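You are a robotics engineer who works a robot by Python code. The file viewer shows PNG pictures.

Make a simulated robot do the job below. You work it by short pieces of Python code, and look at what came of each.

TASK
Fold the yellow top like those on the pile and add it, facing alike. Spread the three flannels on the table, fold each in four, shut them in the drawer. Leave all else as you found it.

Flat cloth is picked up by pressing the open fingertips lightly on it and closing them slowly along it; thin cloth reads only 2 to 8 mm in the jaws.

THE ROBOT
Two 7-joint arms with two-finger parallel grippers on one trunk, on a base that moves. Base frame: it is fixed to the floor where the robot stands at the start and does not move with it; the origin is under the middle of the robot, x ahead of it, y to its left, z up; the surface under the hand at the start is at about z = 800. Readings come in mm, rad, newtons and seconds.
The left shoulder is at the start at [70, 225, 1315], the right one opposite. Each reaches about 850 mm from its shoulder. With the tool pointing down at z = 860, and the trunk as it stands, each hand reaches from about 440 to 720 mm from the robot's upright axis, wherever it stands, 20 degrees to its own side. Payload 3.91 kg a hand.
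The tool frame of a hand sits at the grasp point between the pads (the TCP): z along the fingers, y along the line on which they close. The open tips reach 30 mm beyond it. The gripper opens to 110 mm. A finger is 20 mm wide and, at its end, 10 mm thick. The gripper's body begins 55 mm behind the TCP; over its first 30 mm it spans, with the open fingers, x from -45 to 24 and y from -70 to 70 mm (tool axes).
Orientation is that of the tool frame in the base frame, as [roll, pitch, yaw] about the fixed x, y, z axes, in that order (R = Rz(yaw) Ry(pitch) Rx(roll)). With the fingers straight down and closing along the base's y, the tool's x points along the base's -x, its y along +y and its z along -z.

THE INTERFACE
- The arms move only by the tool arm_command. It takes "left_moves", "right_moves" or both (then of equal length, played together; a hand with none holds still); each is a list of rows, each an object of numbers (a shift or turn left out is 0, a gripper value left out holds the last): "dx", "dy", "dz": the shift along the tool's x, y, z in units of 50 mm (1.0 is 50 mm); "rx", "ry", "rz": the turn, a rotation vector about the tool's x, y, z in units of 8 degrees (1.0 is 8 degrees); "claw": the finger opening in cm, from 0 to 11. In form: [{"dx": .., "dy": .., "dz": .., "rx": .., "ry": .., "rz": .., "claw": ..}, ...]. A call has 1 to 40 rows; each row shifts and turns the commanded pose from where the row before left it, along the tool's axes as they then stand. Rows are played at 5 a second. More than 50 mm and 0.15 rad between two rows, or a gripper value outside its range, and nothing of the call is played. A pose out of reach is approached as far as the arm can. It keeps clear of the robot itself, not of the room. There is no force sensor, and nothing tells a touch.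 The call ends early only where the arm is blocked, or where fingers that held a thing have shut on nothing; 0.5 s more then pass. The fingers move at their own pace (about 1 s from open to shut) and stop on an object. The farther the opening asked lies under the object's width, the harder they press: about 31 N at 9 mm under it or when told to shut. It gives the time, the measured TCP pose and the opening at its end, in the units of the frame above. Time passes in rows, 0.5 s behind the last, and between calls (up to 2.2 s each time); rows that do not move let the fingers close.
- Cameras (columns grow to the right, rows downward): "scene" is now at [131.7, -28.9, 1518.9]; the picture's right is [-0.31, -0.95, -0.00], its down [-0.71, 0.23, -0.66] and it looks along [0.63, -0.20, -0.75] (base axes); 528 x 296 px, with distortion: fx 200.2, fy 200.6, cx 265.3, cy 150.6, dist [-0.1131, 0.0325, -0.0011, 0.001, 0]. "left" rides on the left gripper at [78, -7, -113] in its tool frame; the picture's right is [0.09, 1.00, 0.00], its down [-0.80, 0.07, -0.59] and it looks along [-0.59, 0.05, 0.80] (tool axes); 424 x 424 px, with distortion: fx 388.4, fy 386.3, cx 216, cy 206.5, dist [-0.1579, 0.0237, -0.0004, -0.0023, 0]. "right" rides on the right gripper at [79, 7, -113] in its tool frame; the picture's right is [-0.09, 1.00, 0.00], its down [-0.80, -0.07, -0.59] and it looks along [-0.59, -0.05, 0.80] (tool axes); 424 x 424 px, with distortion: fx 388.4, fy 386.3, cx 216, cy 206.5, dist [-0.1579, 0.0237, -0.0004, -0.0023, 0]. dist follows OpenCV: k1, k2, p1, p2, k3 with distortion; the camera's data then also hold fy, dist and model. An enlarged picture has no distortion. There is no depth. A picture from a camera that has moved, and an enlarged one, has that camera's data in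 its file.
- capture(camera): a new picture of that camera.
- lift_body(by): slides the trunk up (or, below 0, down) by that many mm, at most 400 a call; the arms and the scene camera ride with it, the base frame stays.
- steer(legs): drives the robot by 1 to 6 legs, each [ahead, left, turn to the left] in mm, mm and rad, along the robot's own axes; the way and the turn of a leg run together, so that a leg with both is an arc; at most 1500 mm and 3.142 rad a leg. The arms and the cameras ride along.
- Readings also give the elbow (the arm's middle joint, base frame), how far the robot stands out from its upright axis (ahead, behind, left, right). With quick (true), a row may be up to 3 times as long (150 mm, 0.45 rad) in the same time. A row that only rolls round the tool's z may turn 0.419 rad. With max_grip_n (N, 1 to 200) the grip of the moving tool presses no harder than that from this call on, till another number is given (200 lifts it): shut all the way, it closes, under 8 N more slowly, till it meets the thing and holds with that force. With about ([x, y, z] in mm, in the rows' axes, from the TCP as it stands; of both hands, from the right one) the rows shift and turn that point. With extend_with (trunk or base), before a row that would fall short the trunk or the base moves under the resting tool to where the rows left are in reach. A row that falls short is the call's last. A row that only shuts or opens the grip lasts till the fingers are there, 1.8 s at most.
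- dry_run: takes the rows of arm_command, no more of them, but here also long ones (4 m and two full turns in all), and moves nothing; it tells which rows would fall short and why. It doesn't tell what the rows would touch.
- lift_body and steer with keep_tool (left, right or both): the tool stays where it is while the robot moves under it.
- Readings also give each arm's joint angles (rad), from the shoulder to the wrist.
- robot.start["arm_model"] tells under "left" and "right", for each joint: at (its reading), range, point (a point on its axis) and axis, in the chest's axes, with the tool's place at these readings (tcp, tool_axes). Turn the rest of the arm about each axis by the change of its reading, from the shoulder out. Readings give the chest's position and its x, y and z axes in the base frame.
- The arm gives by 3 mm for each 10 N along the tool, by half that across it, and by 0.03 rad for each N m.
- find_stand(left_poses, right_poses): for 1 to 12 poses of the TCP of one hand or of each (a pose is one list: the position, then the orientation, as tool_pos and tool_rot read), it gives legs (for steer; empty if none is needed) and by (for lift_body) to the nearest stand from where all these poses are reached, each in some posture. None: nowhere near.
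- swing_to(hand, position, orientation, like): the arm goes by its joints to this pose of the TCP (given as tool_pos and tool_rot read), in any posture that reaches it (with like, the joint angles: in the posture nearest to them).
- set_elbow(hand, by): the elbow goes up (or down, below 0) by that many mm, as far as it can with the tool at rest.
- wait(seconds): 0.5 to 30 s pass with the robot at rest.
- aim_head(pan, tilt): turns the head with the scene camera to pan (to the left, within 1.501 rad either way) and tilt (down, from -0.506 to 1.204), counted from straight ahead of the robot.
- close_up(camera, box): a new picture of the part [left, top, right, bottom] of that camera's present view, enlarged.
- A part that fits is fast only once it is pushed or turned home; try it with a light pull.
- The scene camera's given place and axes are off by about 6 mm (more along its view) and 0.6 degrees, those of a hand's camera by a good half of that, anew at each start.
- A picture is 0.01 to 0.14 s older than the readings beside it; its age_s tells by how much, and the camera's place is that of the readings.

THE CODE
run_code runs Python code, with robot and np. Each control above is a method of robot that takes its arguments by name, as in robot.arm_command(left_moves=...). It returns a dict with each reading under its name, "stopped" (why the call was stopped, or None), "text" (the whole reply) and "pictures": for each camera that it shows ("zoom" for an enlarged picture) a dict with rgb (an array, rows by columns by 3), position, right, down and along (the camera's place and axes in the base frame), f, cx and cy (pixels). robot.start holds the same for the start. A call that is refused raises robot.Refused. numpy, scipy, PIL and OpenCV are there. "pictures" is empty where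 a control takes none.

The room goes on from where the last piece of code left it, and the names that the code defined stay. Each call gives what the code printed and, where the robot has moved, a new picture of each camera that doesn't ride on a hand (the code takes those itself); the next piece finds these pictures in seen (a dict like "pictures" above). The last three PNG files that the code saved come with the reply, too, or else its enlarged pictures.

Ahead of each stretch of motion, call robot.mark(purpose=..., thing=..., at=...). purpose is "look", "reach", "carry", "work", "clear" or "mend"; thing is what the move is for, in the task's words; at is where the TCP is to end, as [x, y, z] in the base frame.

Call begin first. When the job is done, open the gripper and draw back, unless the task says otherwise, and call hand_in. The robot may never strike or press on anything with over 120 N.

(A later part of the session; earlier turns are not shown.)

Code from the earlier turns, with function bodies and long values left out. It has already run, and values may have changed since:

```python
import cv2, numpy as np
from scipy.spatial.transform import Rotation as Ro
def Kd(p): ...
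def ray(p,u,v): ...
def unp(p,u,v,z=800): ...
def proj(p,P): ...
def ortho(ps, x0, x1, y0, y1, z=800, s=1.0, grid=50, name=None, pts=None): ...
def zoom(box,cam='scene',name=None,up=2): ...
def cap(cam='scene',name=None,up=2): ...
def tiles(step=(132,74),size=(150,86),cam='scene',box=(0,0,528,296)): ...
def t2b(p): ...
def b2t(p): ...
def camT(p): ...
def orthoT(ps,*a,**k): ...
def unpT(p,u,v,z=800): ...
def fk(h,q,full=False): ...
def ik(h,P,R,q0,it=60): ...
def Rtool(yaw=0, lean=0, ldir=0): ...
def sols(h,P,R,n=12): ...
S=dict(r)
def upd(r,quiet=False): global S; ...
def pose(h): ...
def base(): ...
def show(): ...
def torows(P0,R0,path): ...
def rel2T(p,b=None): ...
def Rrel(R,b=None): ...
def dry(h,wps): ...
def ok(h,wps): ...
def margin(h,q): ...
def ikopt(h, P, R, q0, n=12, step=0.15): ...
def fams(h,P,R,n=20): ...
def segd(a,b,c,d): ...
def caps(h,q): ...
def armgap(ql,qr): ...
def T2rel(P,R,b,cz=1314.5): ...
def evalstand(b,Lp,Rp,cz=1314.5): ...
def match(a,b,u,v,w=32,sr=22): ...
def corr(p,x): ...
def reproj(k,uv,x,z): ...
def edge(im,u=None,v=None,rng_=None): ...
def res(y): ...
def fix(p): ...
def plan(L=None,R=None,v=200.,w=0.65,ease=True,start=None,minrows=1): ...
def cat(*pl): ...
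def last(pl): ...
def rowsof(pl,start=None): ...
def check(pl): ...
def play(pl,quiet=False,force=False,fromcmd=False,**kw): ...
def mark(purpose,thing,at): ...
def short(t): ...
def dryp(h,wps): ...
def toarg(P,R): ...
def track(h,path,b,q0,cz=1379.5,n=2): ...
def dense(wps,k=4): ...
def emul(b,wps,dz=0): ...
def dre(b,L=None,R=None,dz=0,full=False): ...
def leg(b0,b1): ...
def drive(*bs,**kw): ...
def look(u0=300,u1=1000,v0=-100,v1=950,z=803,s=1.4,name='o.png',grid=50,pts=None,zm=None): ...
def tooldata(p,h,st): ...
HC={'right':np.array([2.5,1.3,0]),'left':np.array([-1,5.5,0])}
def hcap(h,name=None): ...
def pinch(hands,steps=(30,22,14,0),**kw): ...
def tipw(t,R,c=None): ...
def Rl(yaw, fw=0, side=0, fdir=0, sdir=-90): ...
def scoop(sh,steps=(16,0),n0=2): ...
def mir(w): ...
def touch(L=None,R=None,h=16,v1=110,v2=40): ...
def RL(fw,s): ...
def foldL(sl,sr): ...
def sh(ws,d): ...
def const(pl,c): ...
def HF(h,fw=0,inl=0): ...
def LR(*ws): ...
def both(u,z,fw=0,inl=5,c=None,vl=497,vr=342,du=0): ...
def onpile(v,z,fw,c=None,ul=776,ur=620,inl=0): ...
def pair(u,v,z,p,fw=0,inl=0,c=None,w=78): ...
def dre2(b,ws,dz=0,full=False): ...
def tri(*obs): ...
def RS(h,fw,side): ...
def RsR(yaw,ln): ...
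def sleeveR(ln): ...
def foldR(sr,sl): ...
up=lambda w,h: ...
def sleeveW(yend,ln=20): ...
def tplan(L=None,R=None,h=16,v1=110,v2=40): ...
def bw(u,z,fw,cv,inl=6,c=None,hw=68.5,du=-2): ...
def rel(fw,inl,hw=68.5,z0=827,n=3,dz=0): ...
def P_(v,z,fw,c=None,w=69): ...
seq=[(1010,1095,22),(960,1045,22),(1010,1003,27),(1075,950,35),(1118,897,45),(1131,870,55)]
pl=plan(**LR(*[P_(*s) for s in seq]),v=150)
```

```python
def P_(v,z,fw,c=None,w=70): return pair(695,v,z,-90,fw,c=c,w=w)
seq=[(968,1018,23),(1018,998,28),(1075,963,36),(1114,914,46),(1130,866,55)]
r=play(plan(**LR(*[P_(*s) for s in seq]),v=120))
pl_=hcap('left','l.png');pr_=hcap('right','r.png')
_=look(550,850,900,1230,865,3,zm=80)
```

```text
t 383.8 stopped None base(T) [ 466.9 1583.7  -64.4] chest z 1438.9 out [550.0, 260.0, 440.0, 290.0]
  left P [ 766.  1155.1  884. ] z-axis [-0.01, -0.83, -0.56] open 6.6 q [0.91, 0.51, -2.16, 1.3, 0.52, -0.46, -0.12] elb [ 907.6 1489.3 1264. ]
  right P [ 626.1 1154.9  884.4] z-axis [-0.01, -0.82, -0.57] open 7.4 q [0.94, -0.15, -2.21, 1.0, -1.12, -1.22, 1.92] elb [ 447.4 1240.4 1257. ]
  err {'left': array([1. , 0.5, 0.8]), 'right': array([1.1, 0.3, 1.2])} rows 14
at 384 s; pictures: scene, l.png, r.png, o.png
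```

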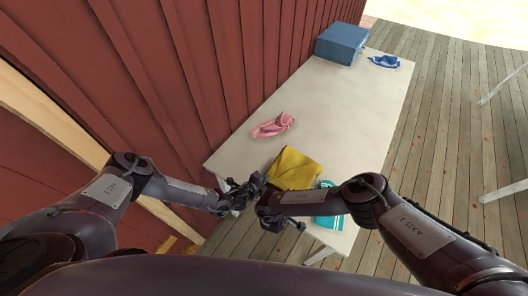

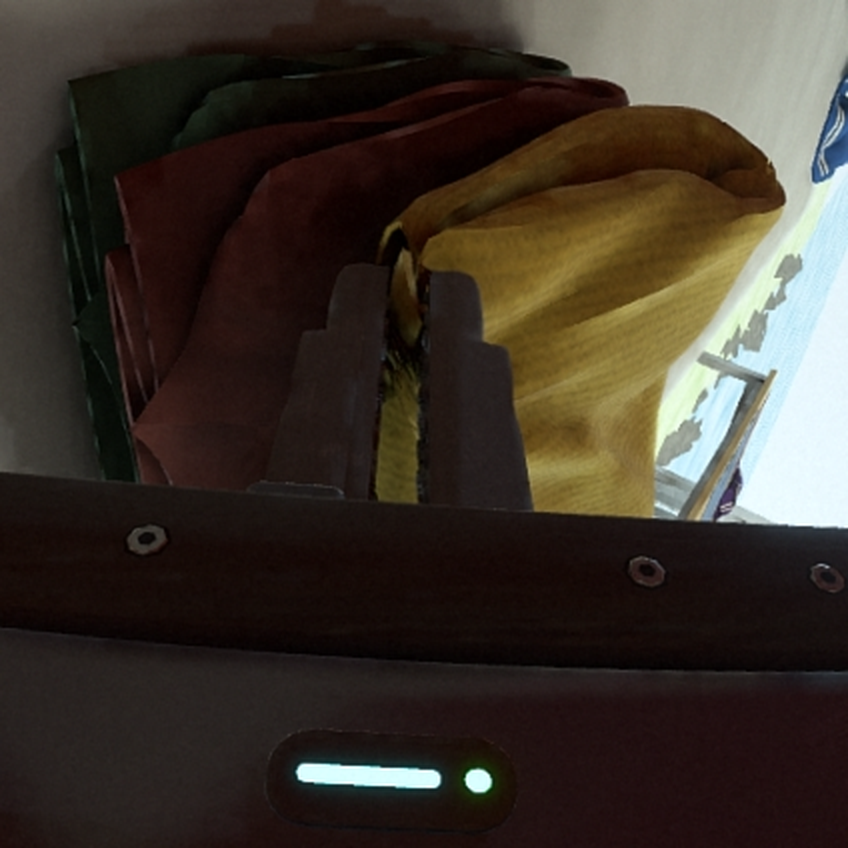

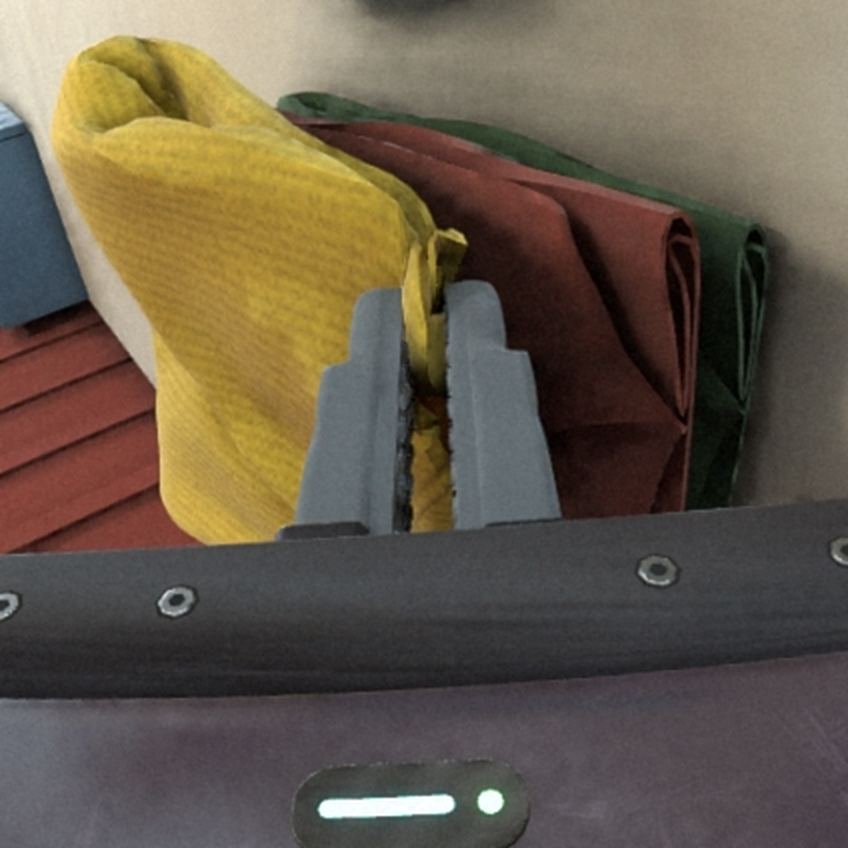

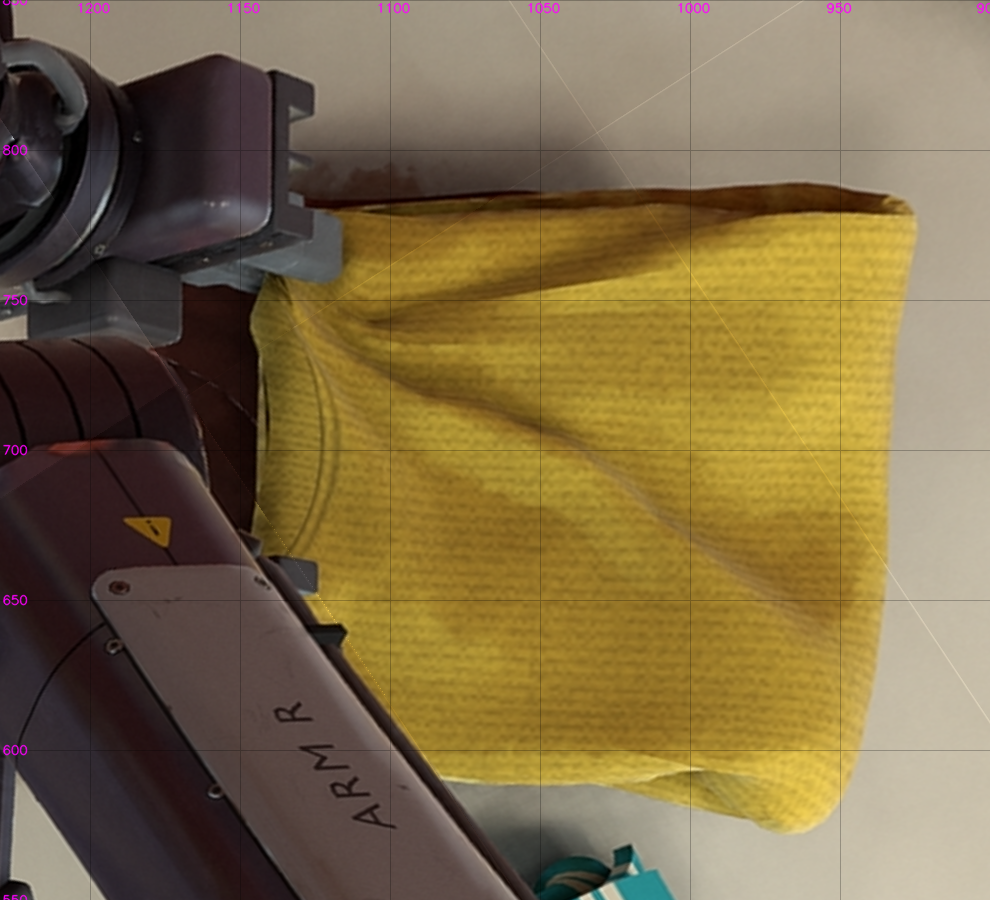

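```python
def P_(v,z,fw,c=None,w=71,u=700): return pair(u,v,z,-90,fw,c=c,w=w)
a=plan(**LR(P_(1139,861,55)),v=50,ease=False)
b=const(plan(**LR(P_(1139,861,55)),minrows=2,ease=False,start=last(a)),26)
c=const(plan(**LR(P_(1180,858,54),P_(1198,872,50),P_(1205,925,40)),v=100,start=last(b)),26)
print(check(cat(a,b,c))[:300])
r=play(a,quiet=True)
mark('clear','folded yellow top',last(c)['left'][0])
r=play(cat(b,c))
pl_=hcap('left','l.png');pr_=hcap('right','r.png')
_=look(550,850,900,1230,870,3,zm=80)
```

```text
every row is in reach
t 389.1 stopped None base(T) [ 466.9 1583.7  -64.4] chest z 1438.8 out [490.0, 260.0, 510.0, 300.0]
  left P [ 770.7 1224.3  946.3] z-axis [0.01, -0.63, -0.77] open 26.1 q [1.05, 0.83, -2.03, 1.81, 0.03, -0.65, -0.06] elb [ 966.8 1541.3 1324. ]
  right P [ 630.1 1225.6  946.5] z-axis [-0.0, -0.63, -0.78] open 25.4 q [0.67, 0.12, -1.48, 1.41, -1.44, -1.55, 1.7] elb [ 360.8 1248.  1204. ]
  err {'left': array([-0.3,  0.1, -1.7]), 'right': array([ 1.1,  1.3, -1.5])} rows 10
at 389 s; pictures: scene, l.png, r.png, o.png
```

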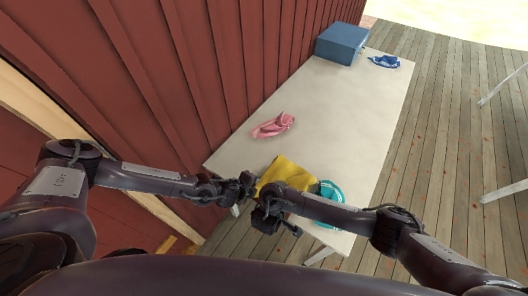

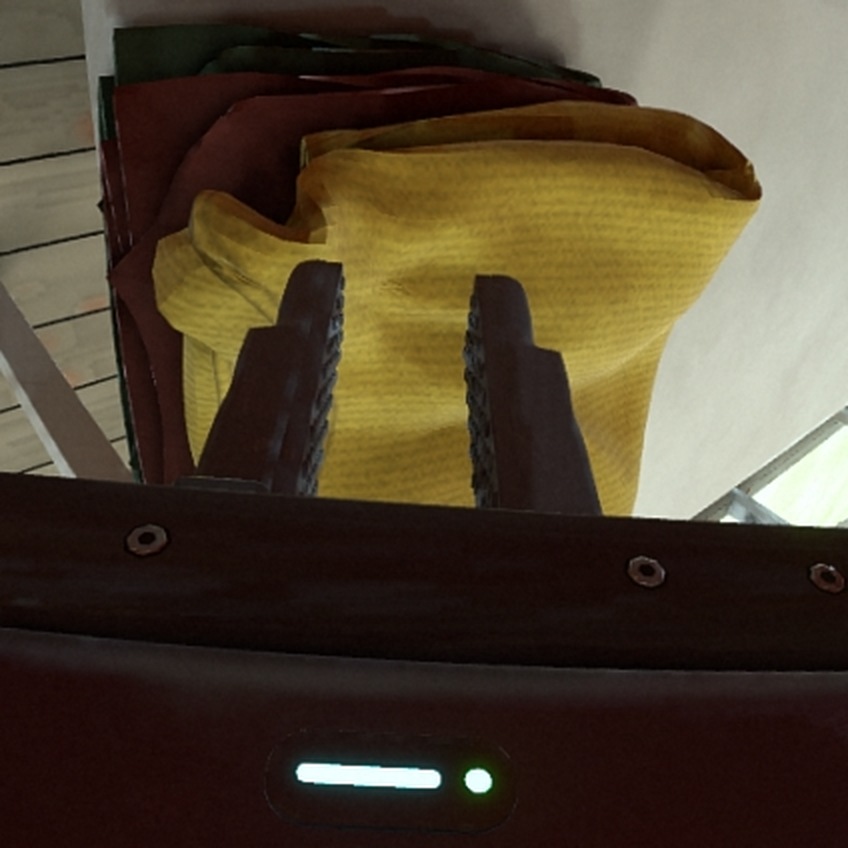

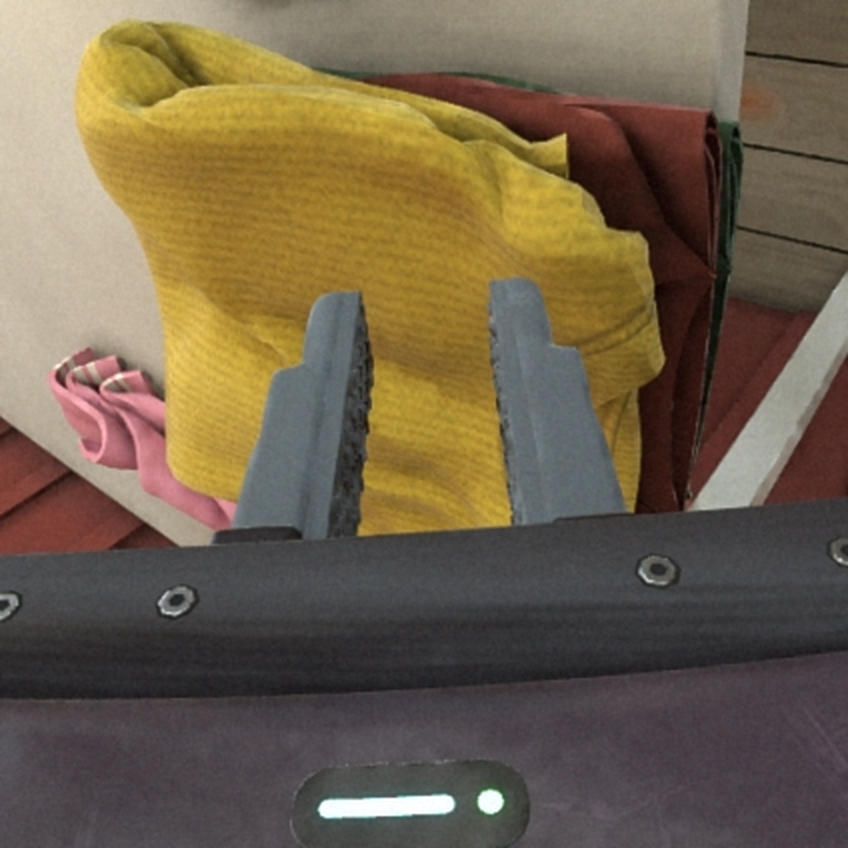

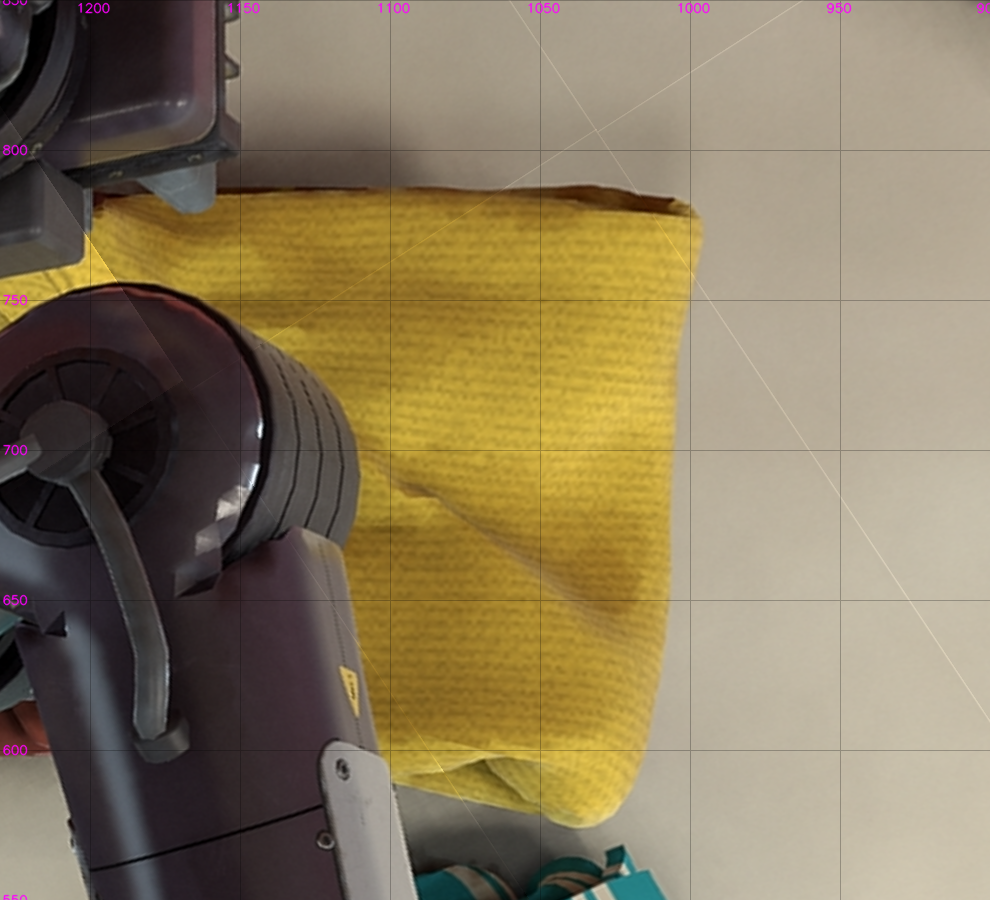

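```python
for n,p,px,zs in[('L red hem',pl_,(117,85),(822,828,836)),('L green hem',pl_,(115,28),(803,808,815)),('R red hem',pr_,(712,108),(822,828,836)),('R green hem',pr_,(737,122),(803,808,815)),('L red collar',pl_,(108,277),(830,836,842)),('R red collar',pr_,(716,274),(830,836,842)),
   ('L yellow hem',pl_,(302,138),(840,848,856)),('R yellow hem',pr_,(568,134),(840,848,856)),('L y collar',pl_,(153,275),(845,855,865)),('R y collar',pr_,(665,360),(845,855,865)),('L table edge',pl_,(84,30),(801,)),('R table edge',pr_,(748,30),(801,))]:
    print(n,[unpT(p,px[0]/2,px[1]/2,z).round(0).tolist() for z in zs])
orthoT(pl_,660,860,960,1260,z=830,s=3.5,name='l.png',grid=20)
orthoT(pr_,540,740,960,1260,z=830,s=3.5,name='r.png',grid=20)
z=zoom([235,140,365,240],name='z.png')
```

```text
L red hem [[796.0, 1227.0, 822.0], [798.0, 1229.0, 828.0], [799.0, 1232.0, 836.0]]
L green hem [[808.0, 1220.0, 803.0], [808.0, 1221.0, 808.0], [810.0, 1224.0, 815.0]]
R red hem [[607.0, 1226.0, 822.0], [605.0, 1228.0, 828.0], [603.0, 1231.0, 836.0]]
R green hem [[615.0, 1227.0, 803.0], [614.0, 1229.0, 808.0], [612.0, 1231.0, 815.0]]
L red collar [[746.0, 1238.0, 830.0], [749.0, 1240.0, 836.0], [752.0, 1242.0, 842.0]]
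R red collar [[652.0, 1235.0, 830.0], [649.0, 1237.0, 836.0], [645.0, 1239.0, 842.0]]
L yellow hem [[780.0, 1181.0, 840.0], [783.0, 1186.0, 848.0], [786.0, 1190.0, 856.0]]
R yellow hem [[614.0, 1192.0, 840.0], [612.0, 1196.0, 848.0], [609.0, 1201.0, 856.0]]
L y collar [[750.0, 1231.0, 845.0], [756.0, 1234.0, 855.0], [761.0, 1238.0, 865.0]]
R y collar [[675.0, 1228.0, 845.0], [668.0, 1232.0, 855.0], [662.0, 1236.0, 865.0]]
L table edge [[807.0, 1228.0, 801.0]]
R table edge [[589.0, 1227.0, 801.0]]
at 389 s; pictures: l.png, r.png, z.png
```

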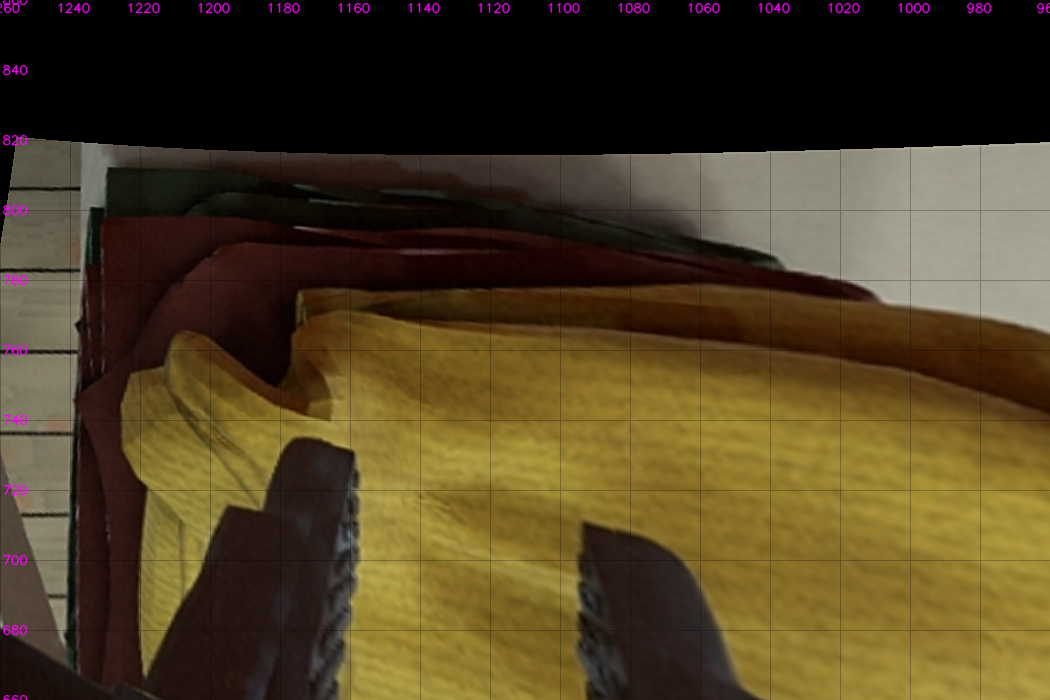

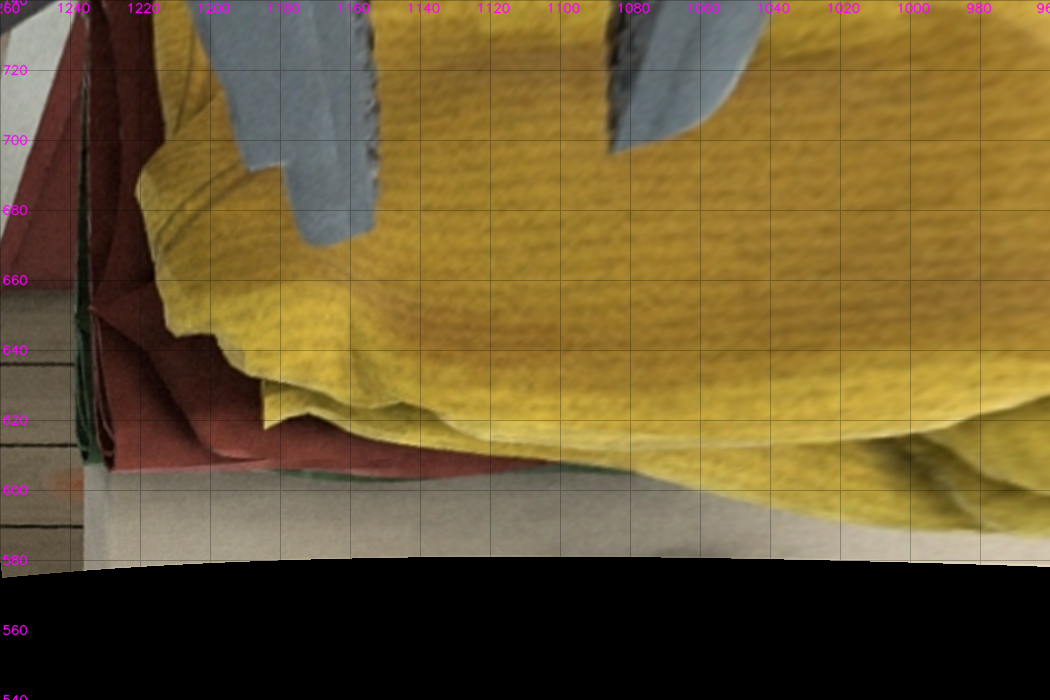

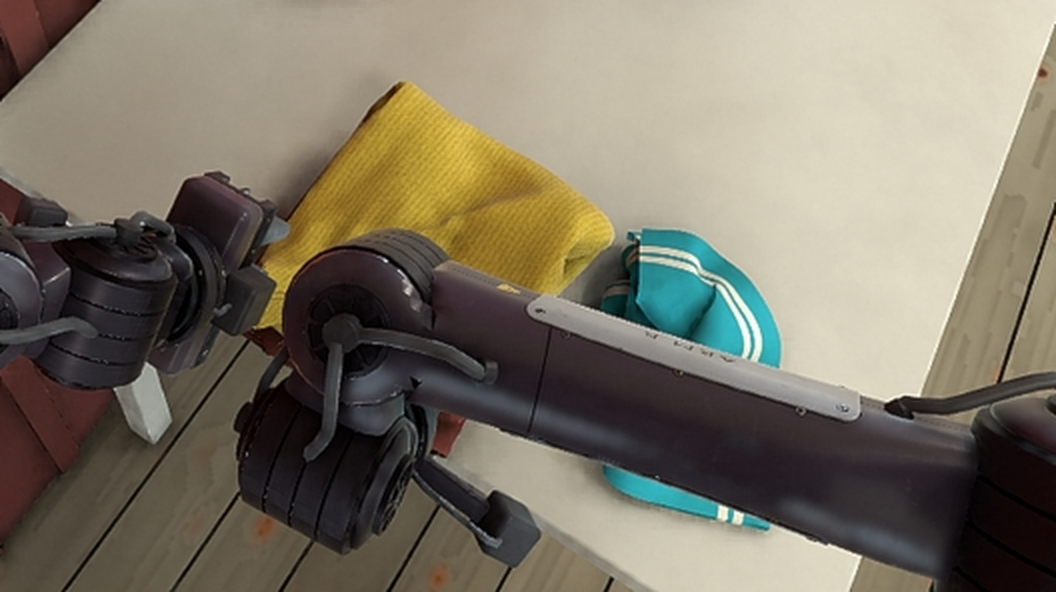

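```python
def P_(v,z,fw,c=None,w=78,u=703): return pair(u,v,z,-90,fw,c=c,w=w)
a=plan(**LR(P_(1252,895,38,12),P_(1262,845,36,3),P_(1254,816,36,3)),v=130)
b=plan(**LR(P_(1190,816,36,3)),v=50,start=last(a))
print(check(cat(a,b))[:300])
mark('mend','pile of tops',last(b)['left'][0])
r=play(cat(a,b))
pl_=hcap('left','l.png');pr_=hcap('right','r.png')
_=look(550,850,900,1230,870,3,zm=80)
```

```text
every row is in reach
t 392.5 stopped None base(T) [ 466.9 1583.9  -64.4] chest z 1438.6 out [500.0, 260.0, 460.0, 300.0]
  left P [ 780.6 1209.7  840.4] z-axis [0.0, -0.59, -0.81] open 3.5 q [0.9, 0.59, -2.03, 1.36, 0.06, -0.47, -0.02] elb [ 921.4 1505.7 1270. ]
  right P [ 625.9 1211.6  844.4] z-axis [0.01, -0.59, -0.81] open 3.1 q [0.84, 0.04, -1.97, 1.16, -0.8, -1.13, 1.46] elb [ 392.7 1228.4 1233. ]
  err {'left': array([-0.4,  2.1,  0.1]), 'right': array([0.9, 3.9, 4.1])} rows 15
at 393 s; pictures: scene, l.png, r.png, o.png
```

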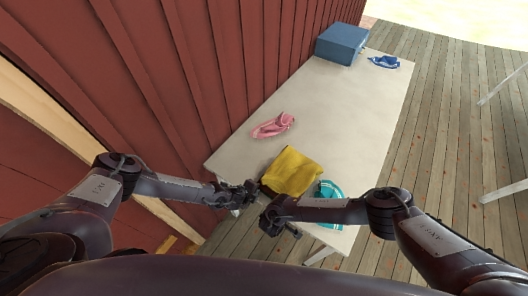

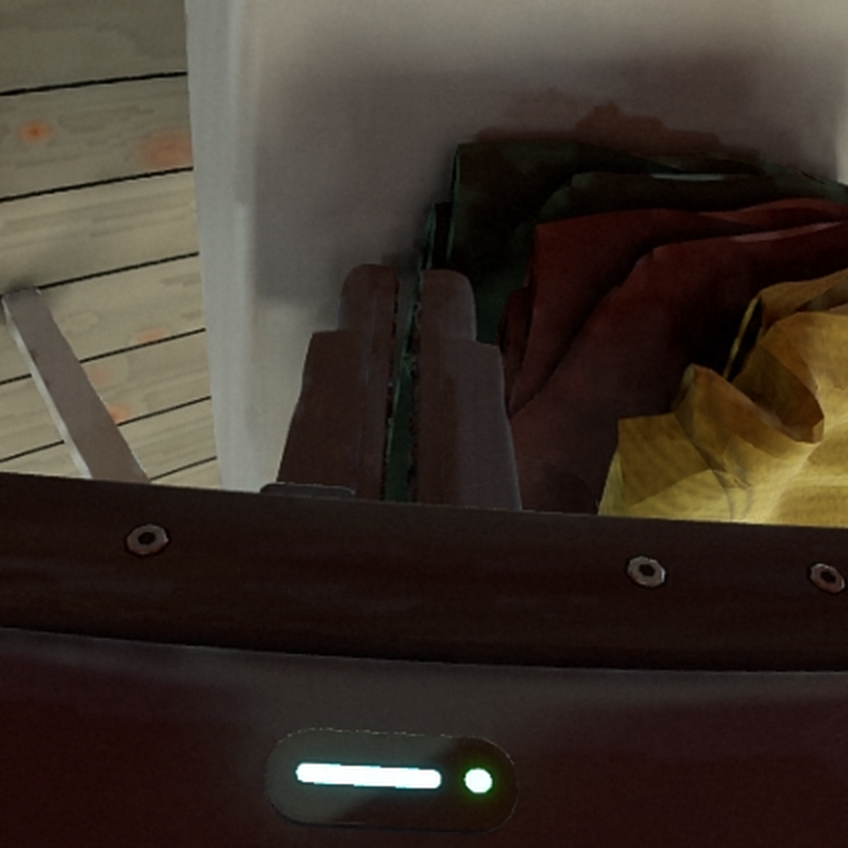

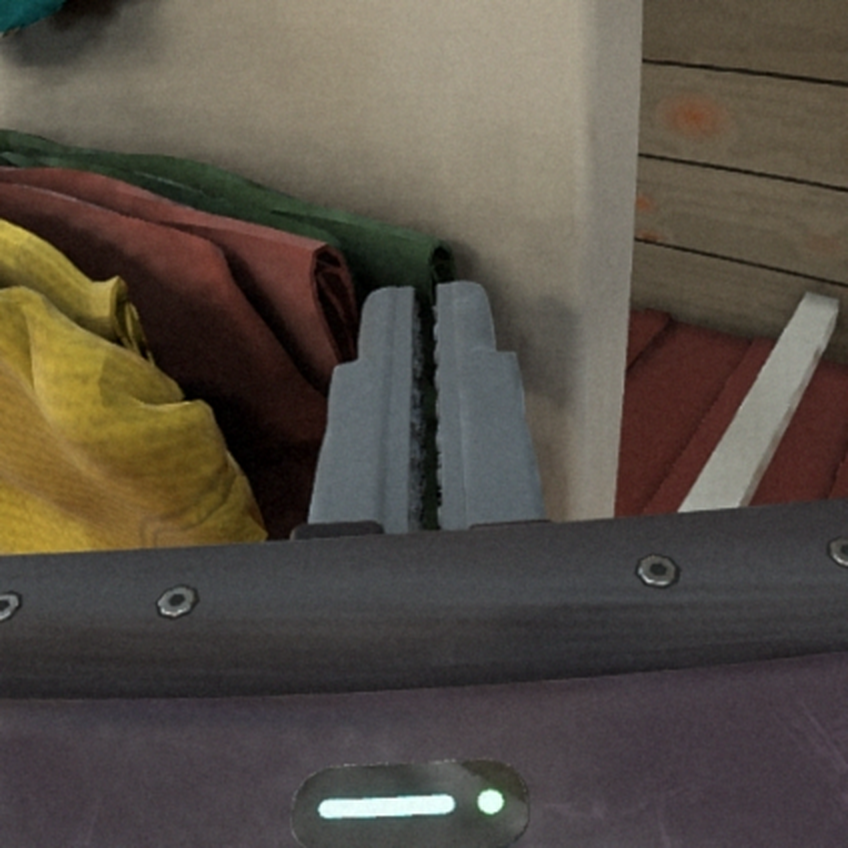

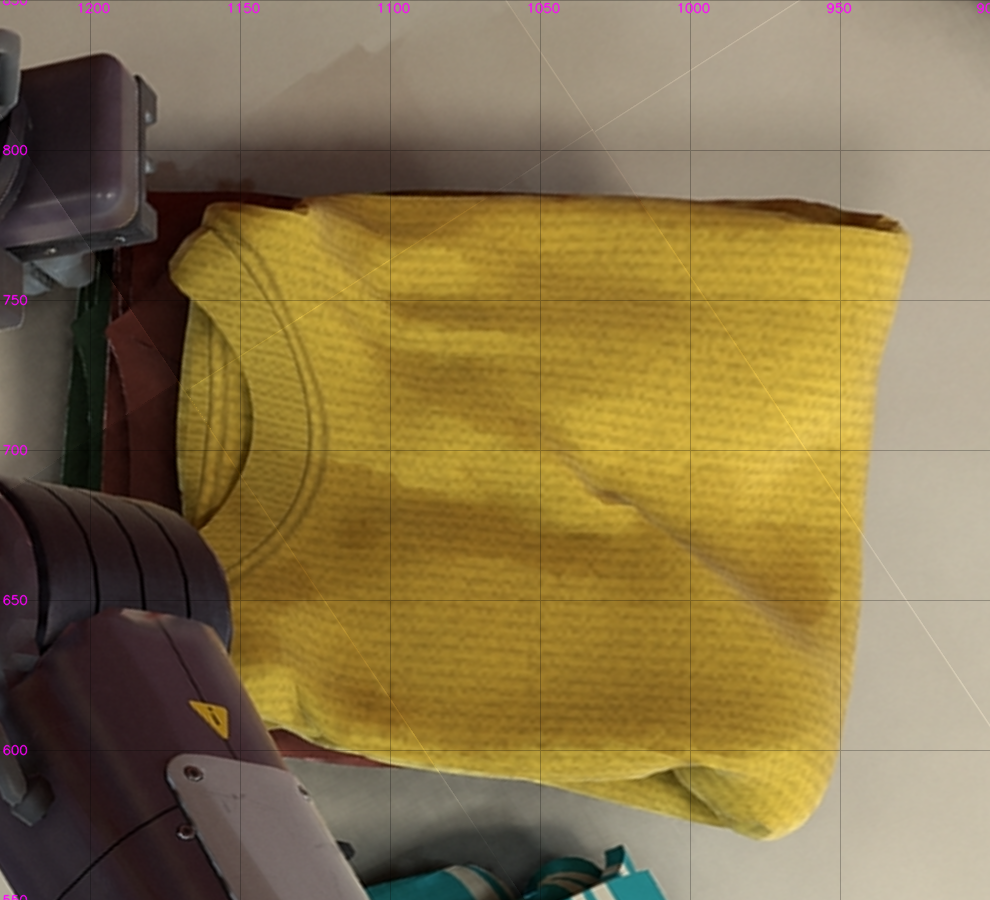

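```python
for n,p,px,zs in[('L red hem',pl_,(538,225),(822,828,836)),('L green hem',pl_,(457,145),(803,808,815)),('R red hem',pr_,(325,243),(822,828,836)),('R green hem',pr_,(438,240),(803,808,815)),('L yellow hem',pl_,(762,290),(840,848,856)),('R yellow hem',pr_,(120,278),(840,848,856))]:
    print(n,[unpT(p,px[0]/2,px[1]/2,z).round(0).tolist() for z in zs])
ps=look(560,840,1080,1240,836,4,zm=70)
z=zoom([245,140,335,220],name='z.png')
```

```text
L red hem [[796.0, 1164.0, 822.0], [799.0, 1170.0, 828.0], [804.0, 1179.0, 836.0]]
L green hem [[808.0, 1173.0, 803.0], [810.0, 1177.0, 808.0], [813.0, 1183.0, 815.0]]
R red hem [[612.0, 1169.0, 822.0], [608.0, 1175.0, 828.0], [603.0, 1183.0, 836.0]]
R green hem [[616.0, 1185.0, 803.0], [613.0, 1189.0, 808.0], [609.0, 1194.0, 815.0]]
L yellow hem [[773.0, 1093.0, 840.0], [781.0, 1109.0, 848.0], [788.0, 1125.0, 856.0]]
R yellow hem [[624.0, 1110.0, 840.0], [617.0, 1125.0, 848.0], [610.0, 1141.0, 856.0]]
at 393 s; pictures: o.png, z.png
```

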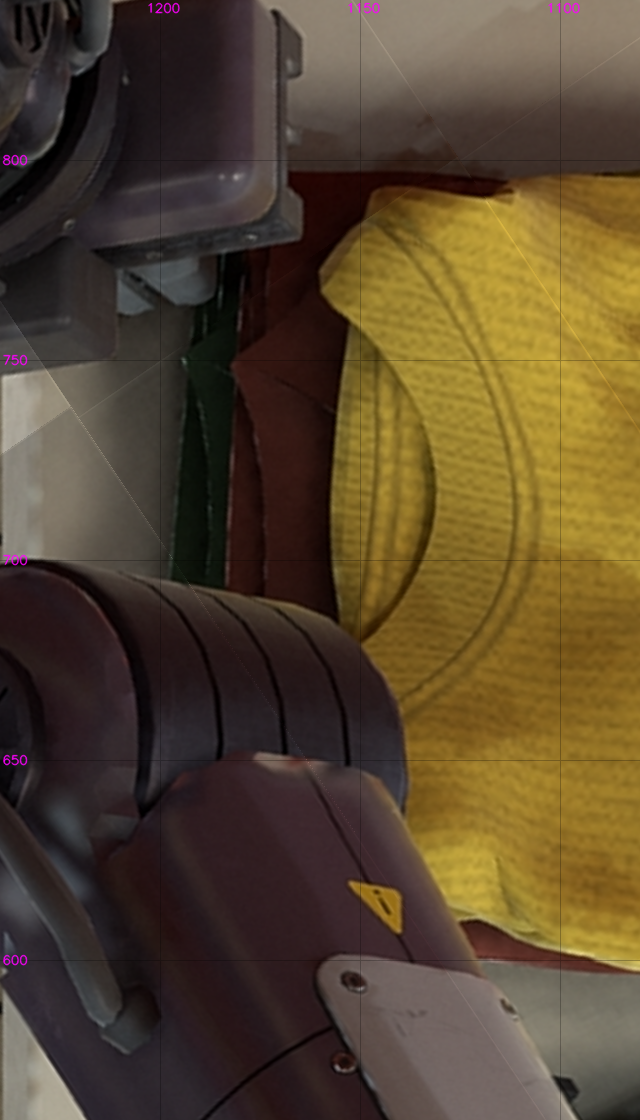

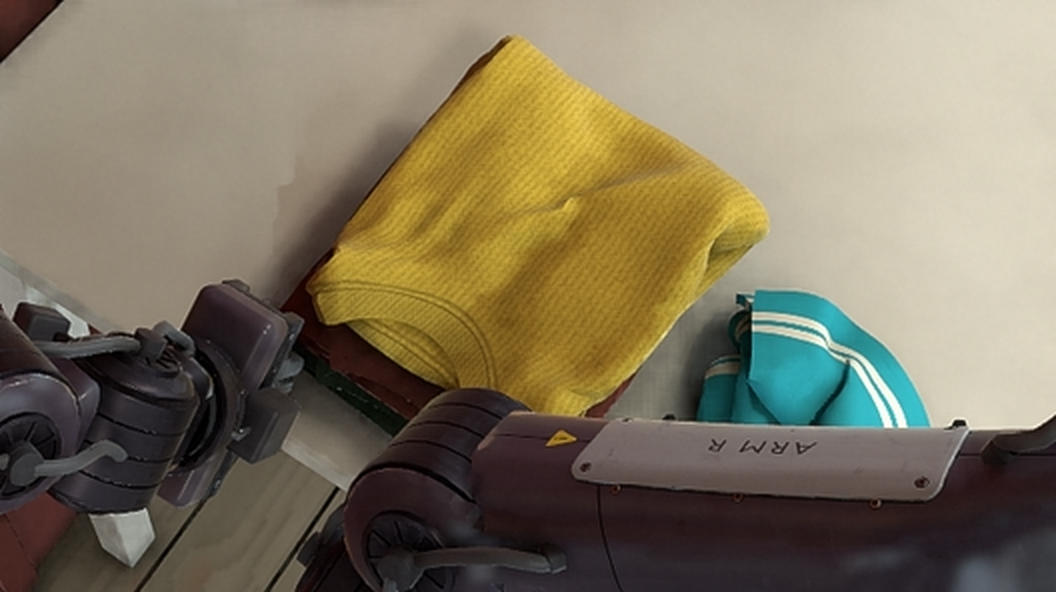

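```python
l1,r1=P_(1225,832,36,3);l2,r2=P_(1255,900,30,10)
Lw=[l1,l2,tipw([740,1260,960],Rl(-175,20,0,-90),20),tipw([700,1240,1000],Rl(-165,15,0,-90),26)]
Rw=[r1,r2,tipw([520,1250,950],Rl(-10,15,0,-90),20),tipw([370,1190,960],Rl(-30,5,0,-90),26)]
pl=plan(L=Lw,R=Rw,v=200)
print(len(pl['left']),check(pl)[:300])
mark('clear','pile of tops',Lw[-1][0])
r=play(pl)
pl_=hcap('left','l.png');pr_=hcap('right','r.png')
ps=look(340,840,900,1240,820,2.4,zm=80)
```

```text
12 every row is in reach
t 396.7 stopped None base(T) [ 466.9 1583.8  -64.4] chest z 1438.2 out [450.0, 260.0, 440.0, 320.0]
  left P [ 700.9 1245.1 1029.7] z-axis [0.0, -0.26, -0.97] open 25.0 q [1.2, 0.6, -1.68, 1.92, -1.17, -0.59, 1.01] elb [ 941.2 1467.1 1342. ]
  right P [ 369.2 1189.   986.7] z-axis [-0.0, -0.09, -1.0] open 25.0 q [-0.47, -0.12, 0.26, 2.15, -0.6, -1.58, -0.29] elb [ 270.8 1544.5 1164. ]
  err {'left': array([ 0.9, -2.7,  0.7]), 'right': array([-0.8, -3.6, -3.2])} rows 12
at 397 s; pictures: scene, l.png, r.png, o.png
```

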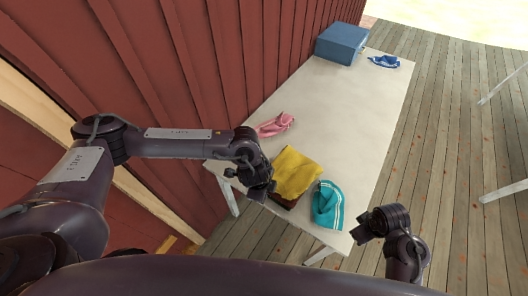

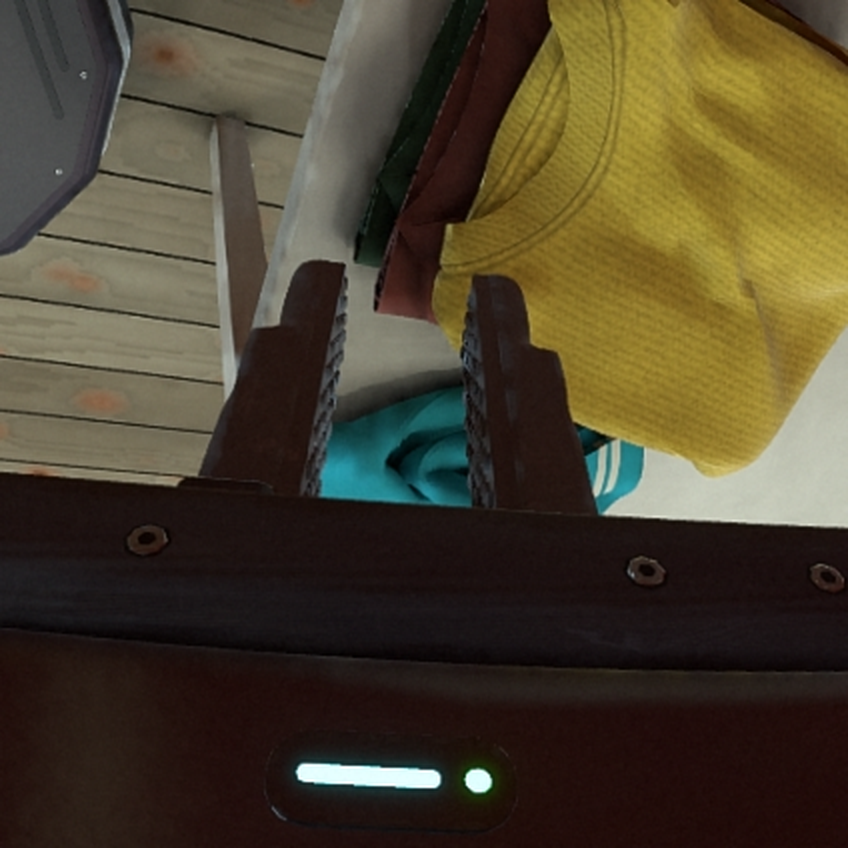

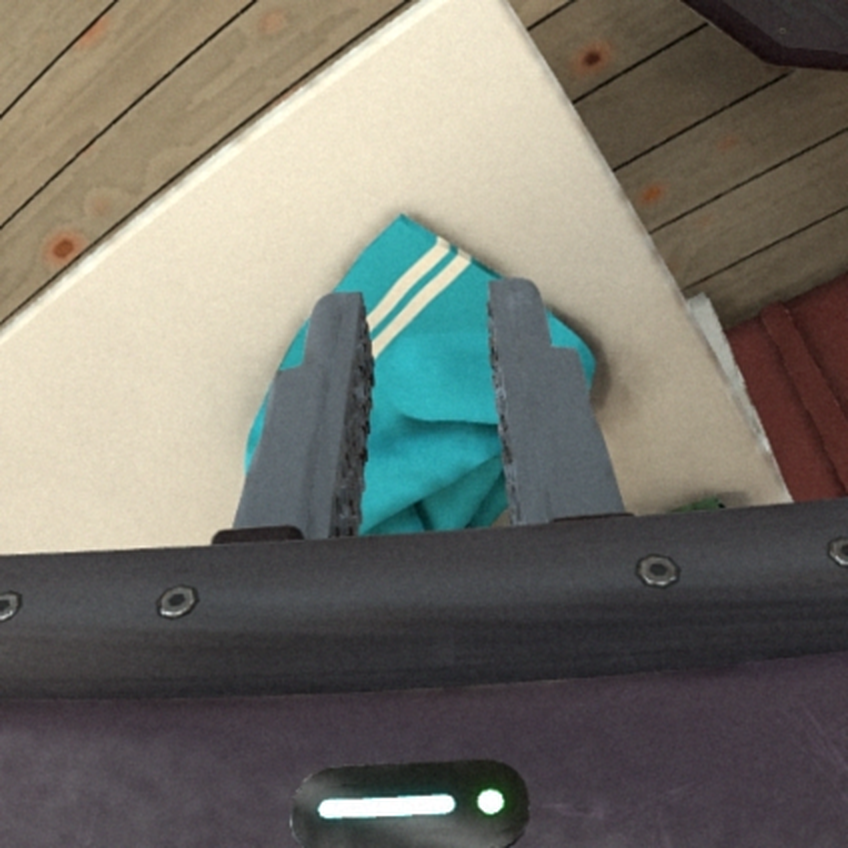

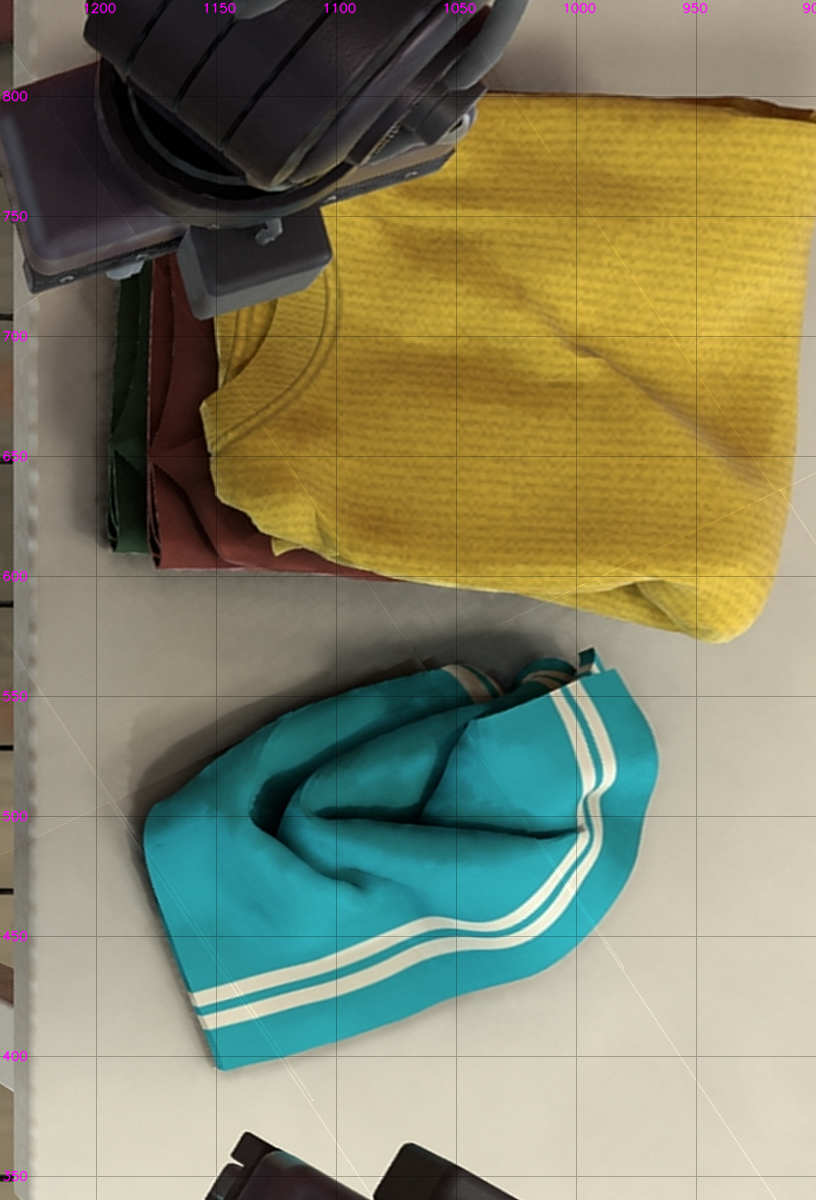

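```python
z1=zoom([305,172,355,212],name='z.png',up=2)
z2=zoom([270,195,345,265],cam='left',name='l.png',up=2)
print(z1['rgb'].shape,z2['rgb'].shape)
```

```text
(296, 528, 3) (424, 424, 3)
at 397 s; pictures: z.png, l.png
```

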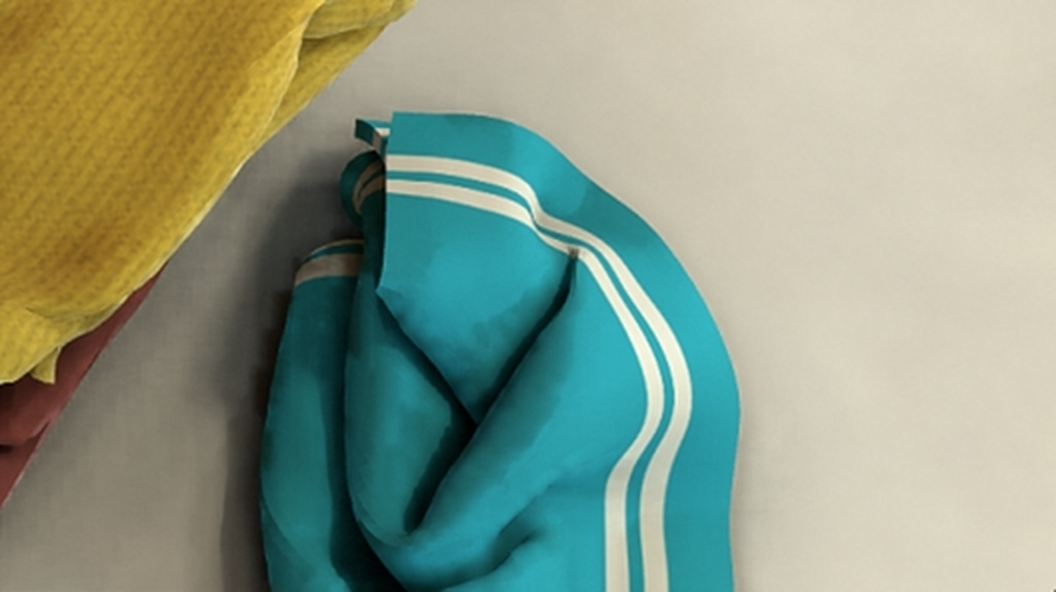

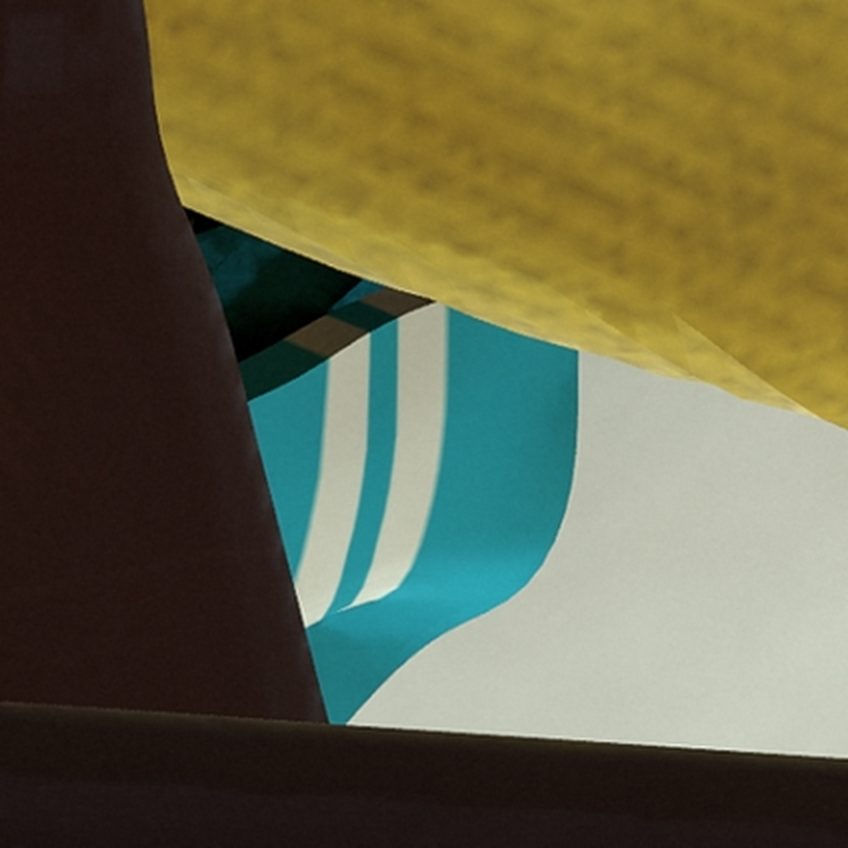

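```python
def hfix(z,h):
    R=Ro.from_euler('xyz',S[h+'_tool_rot']).as_matrix();q=dict(z);q['position']=np.array(z['position'])+R@HC[h];return q
f1=fix(z1);f2=hfix(z2,'left')
for a_,b_ in[((387,168),(398,319)),((387,180),(371,332)),((387,193),(329,357))]:
    print(tri((f1,a_[0]/2,a_[1]/2),(f2,b_[0]/2,b_[1]/2)))
for zz in(820,830,840): print(zz,unpT(f1,393/2,112/2,zz),unpT(f1,377/2,288/2,zz),unpT(f1,500/2,118/2,zz))
pr_=hcap('right');print([unpT(pr_,402/2,213/2,zz) for zz in(803,806,810)])
z3=zoom([300,200,360,245],name='z.png',up=2)
```

```text
(array([ 553. , 1023.2,  849.6]), [2.2, 2.2])
(array([ 551.5, 1026.8,  850.4]), [1.7, 1.7])
(array([ 549.7, 1032.3,  853. ]), [1.7, 1.7])
820 [561.1 984.2 820. ] [ 540.  1042.8  820. ] [531.7 967.2 820. ]
830 [560.8 990.3 830. ] [ 540.  1048.1  830. ] [531.8 973.5 830. ]
840 [560.6 996.3 840. ] [ 540.  1053.5  840. ] [531.9 979.8 840. ]
[array([ 393.5, 1141.2,  803. ]), array([ 392.6, 1142.3,  806. ]), array([ 391.4, 1143.7,  810. ])]
at 397 s; pictures: z.png
```

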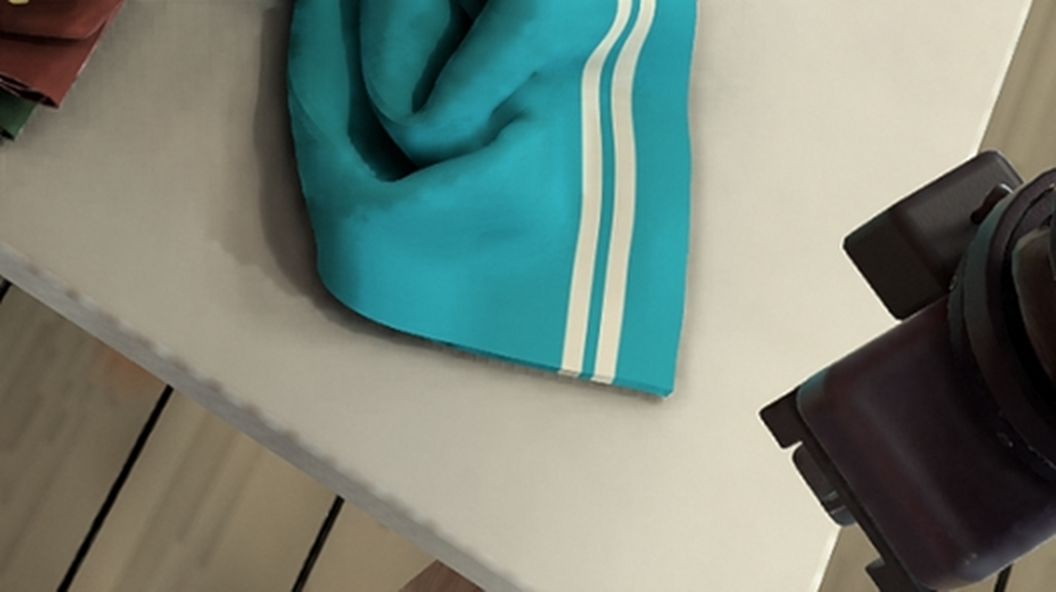

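```python
PK1=fix(zoom([248,105,304,145],name='z.png',up=2))
BL1=fix(zoom([360,42,410,78],name='l.png',up=2))
DR1=fix(zoom([310,18,390,72],name='r.png',up=2))
TE1=f1
YE1=fix(zoom([255,138,335,215]))
```

```text
at 397 s; pictures: z.png, l.png, r.png
```

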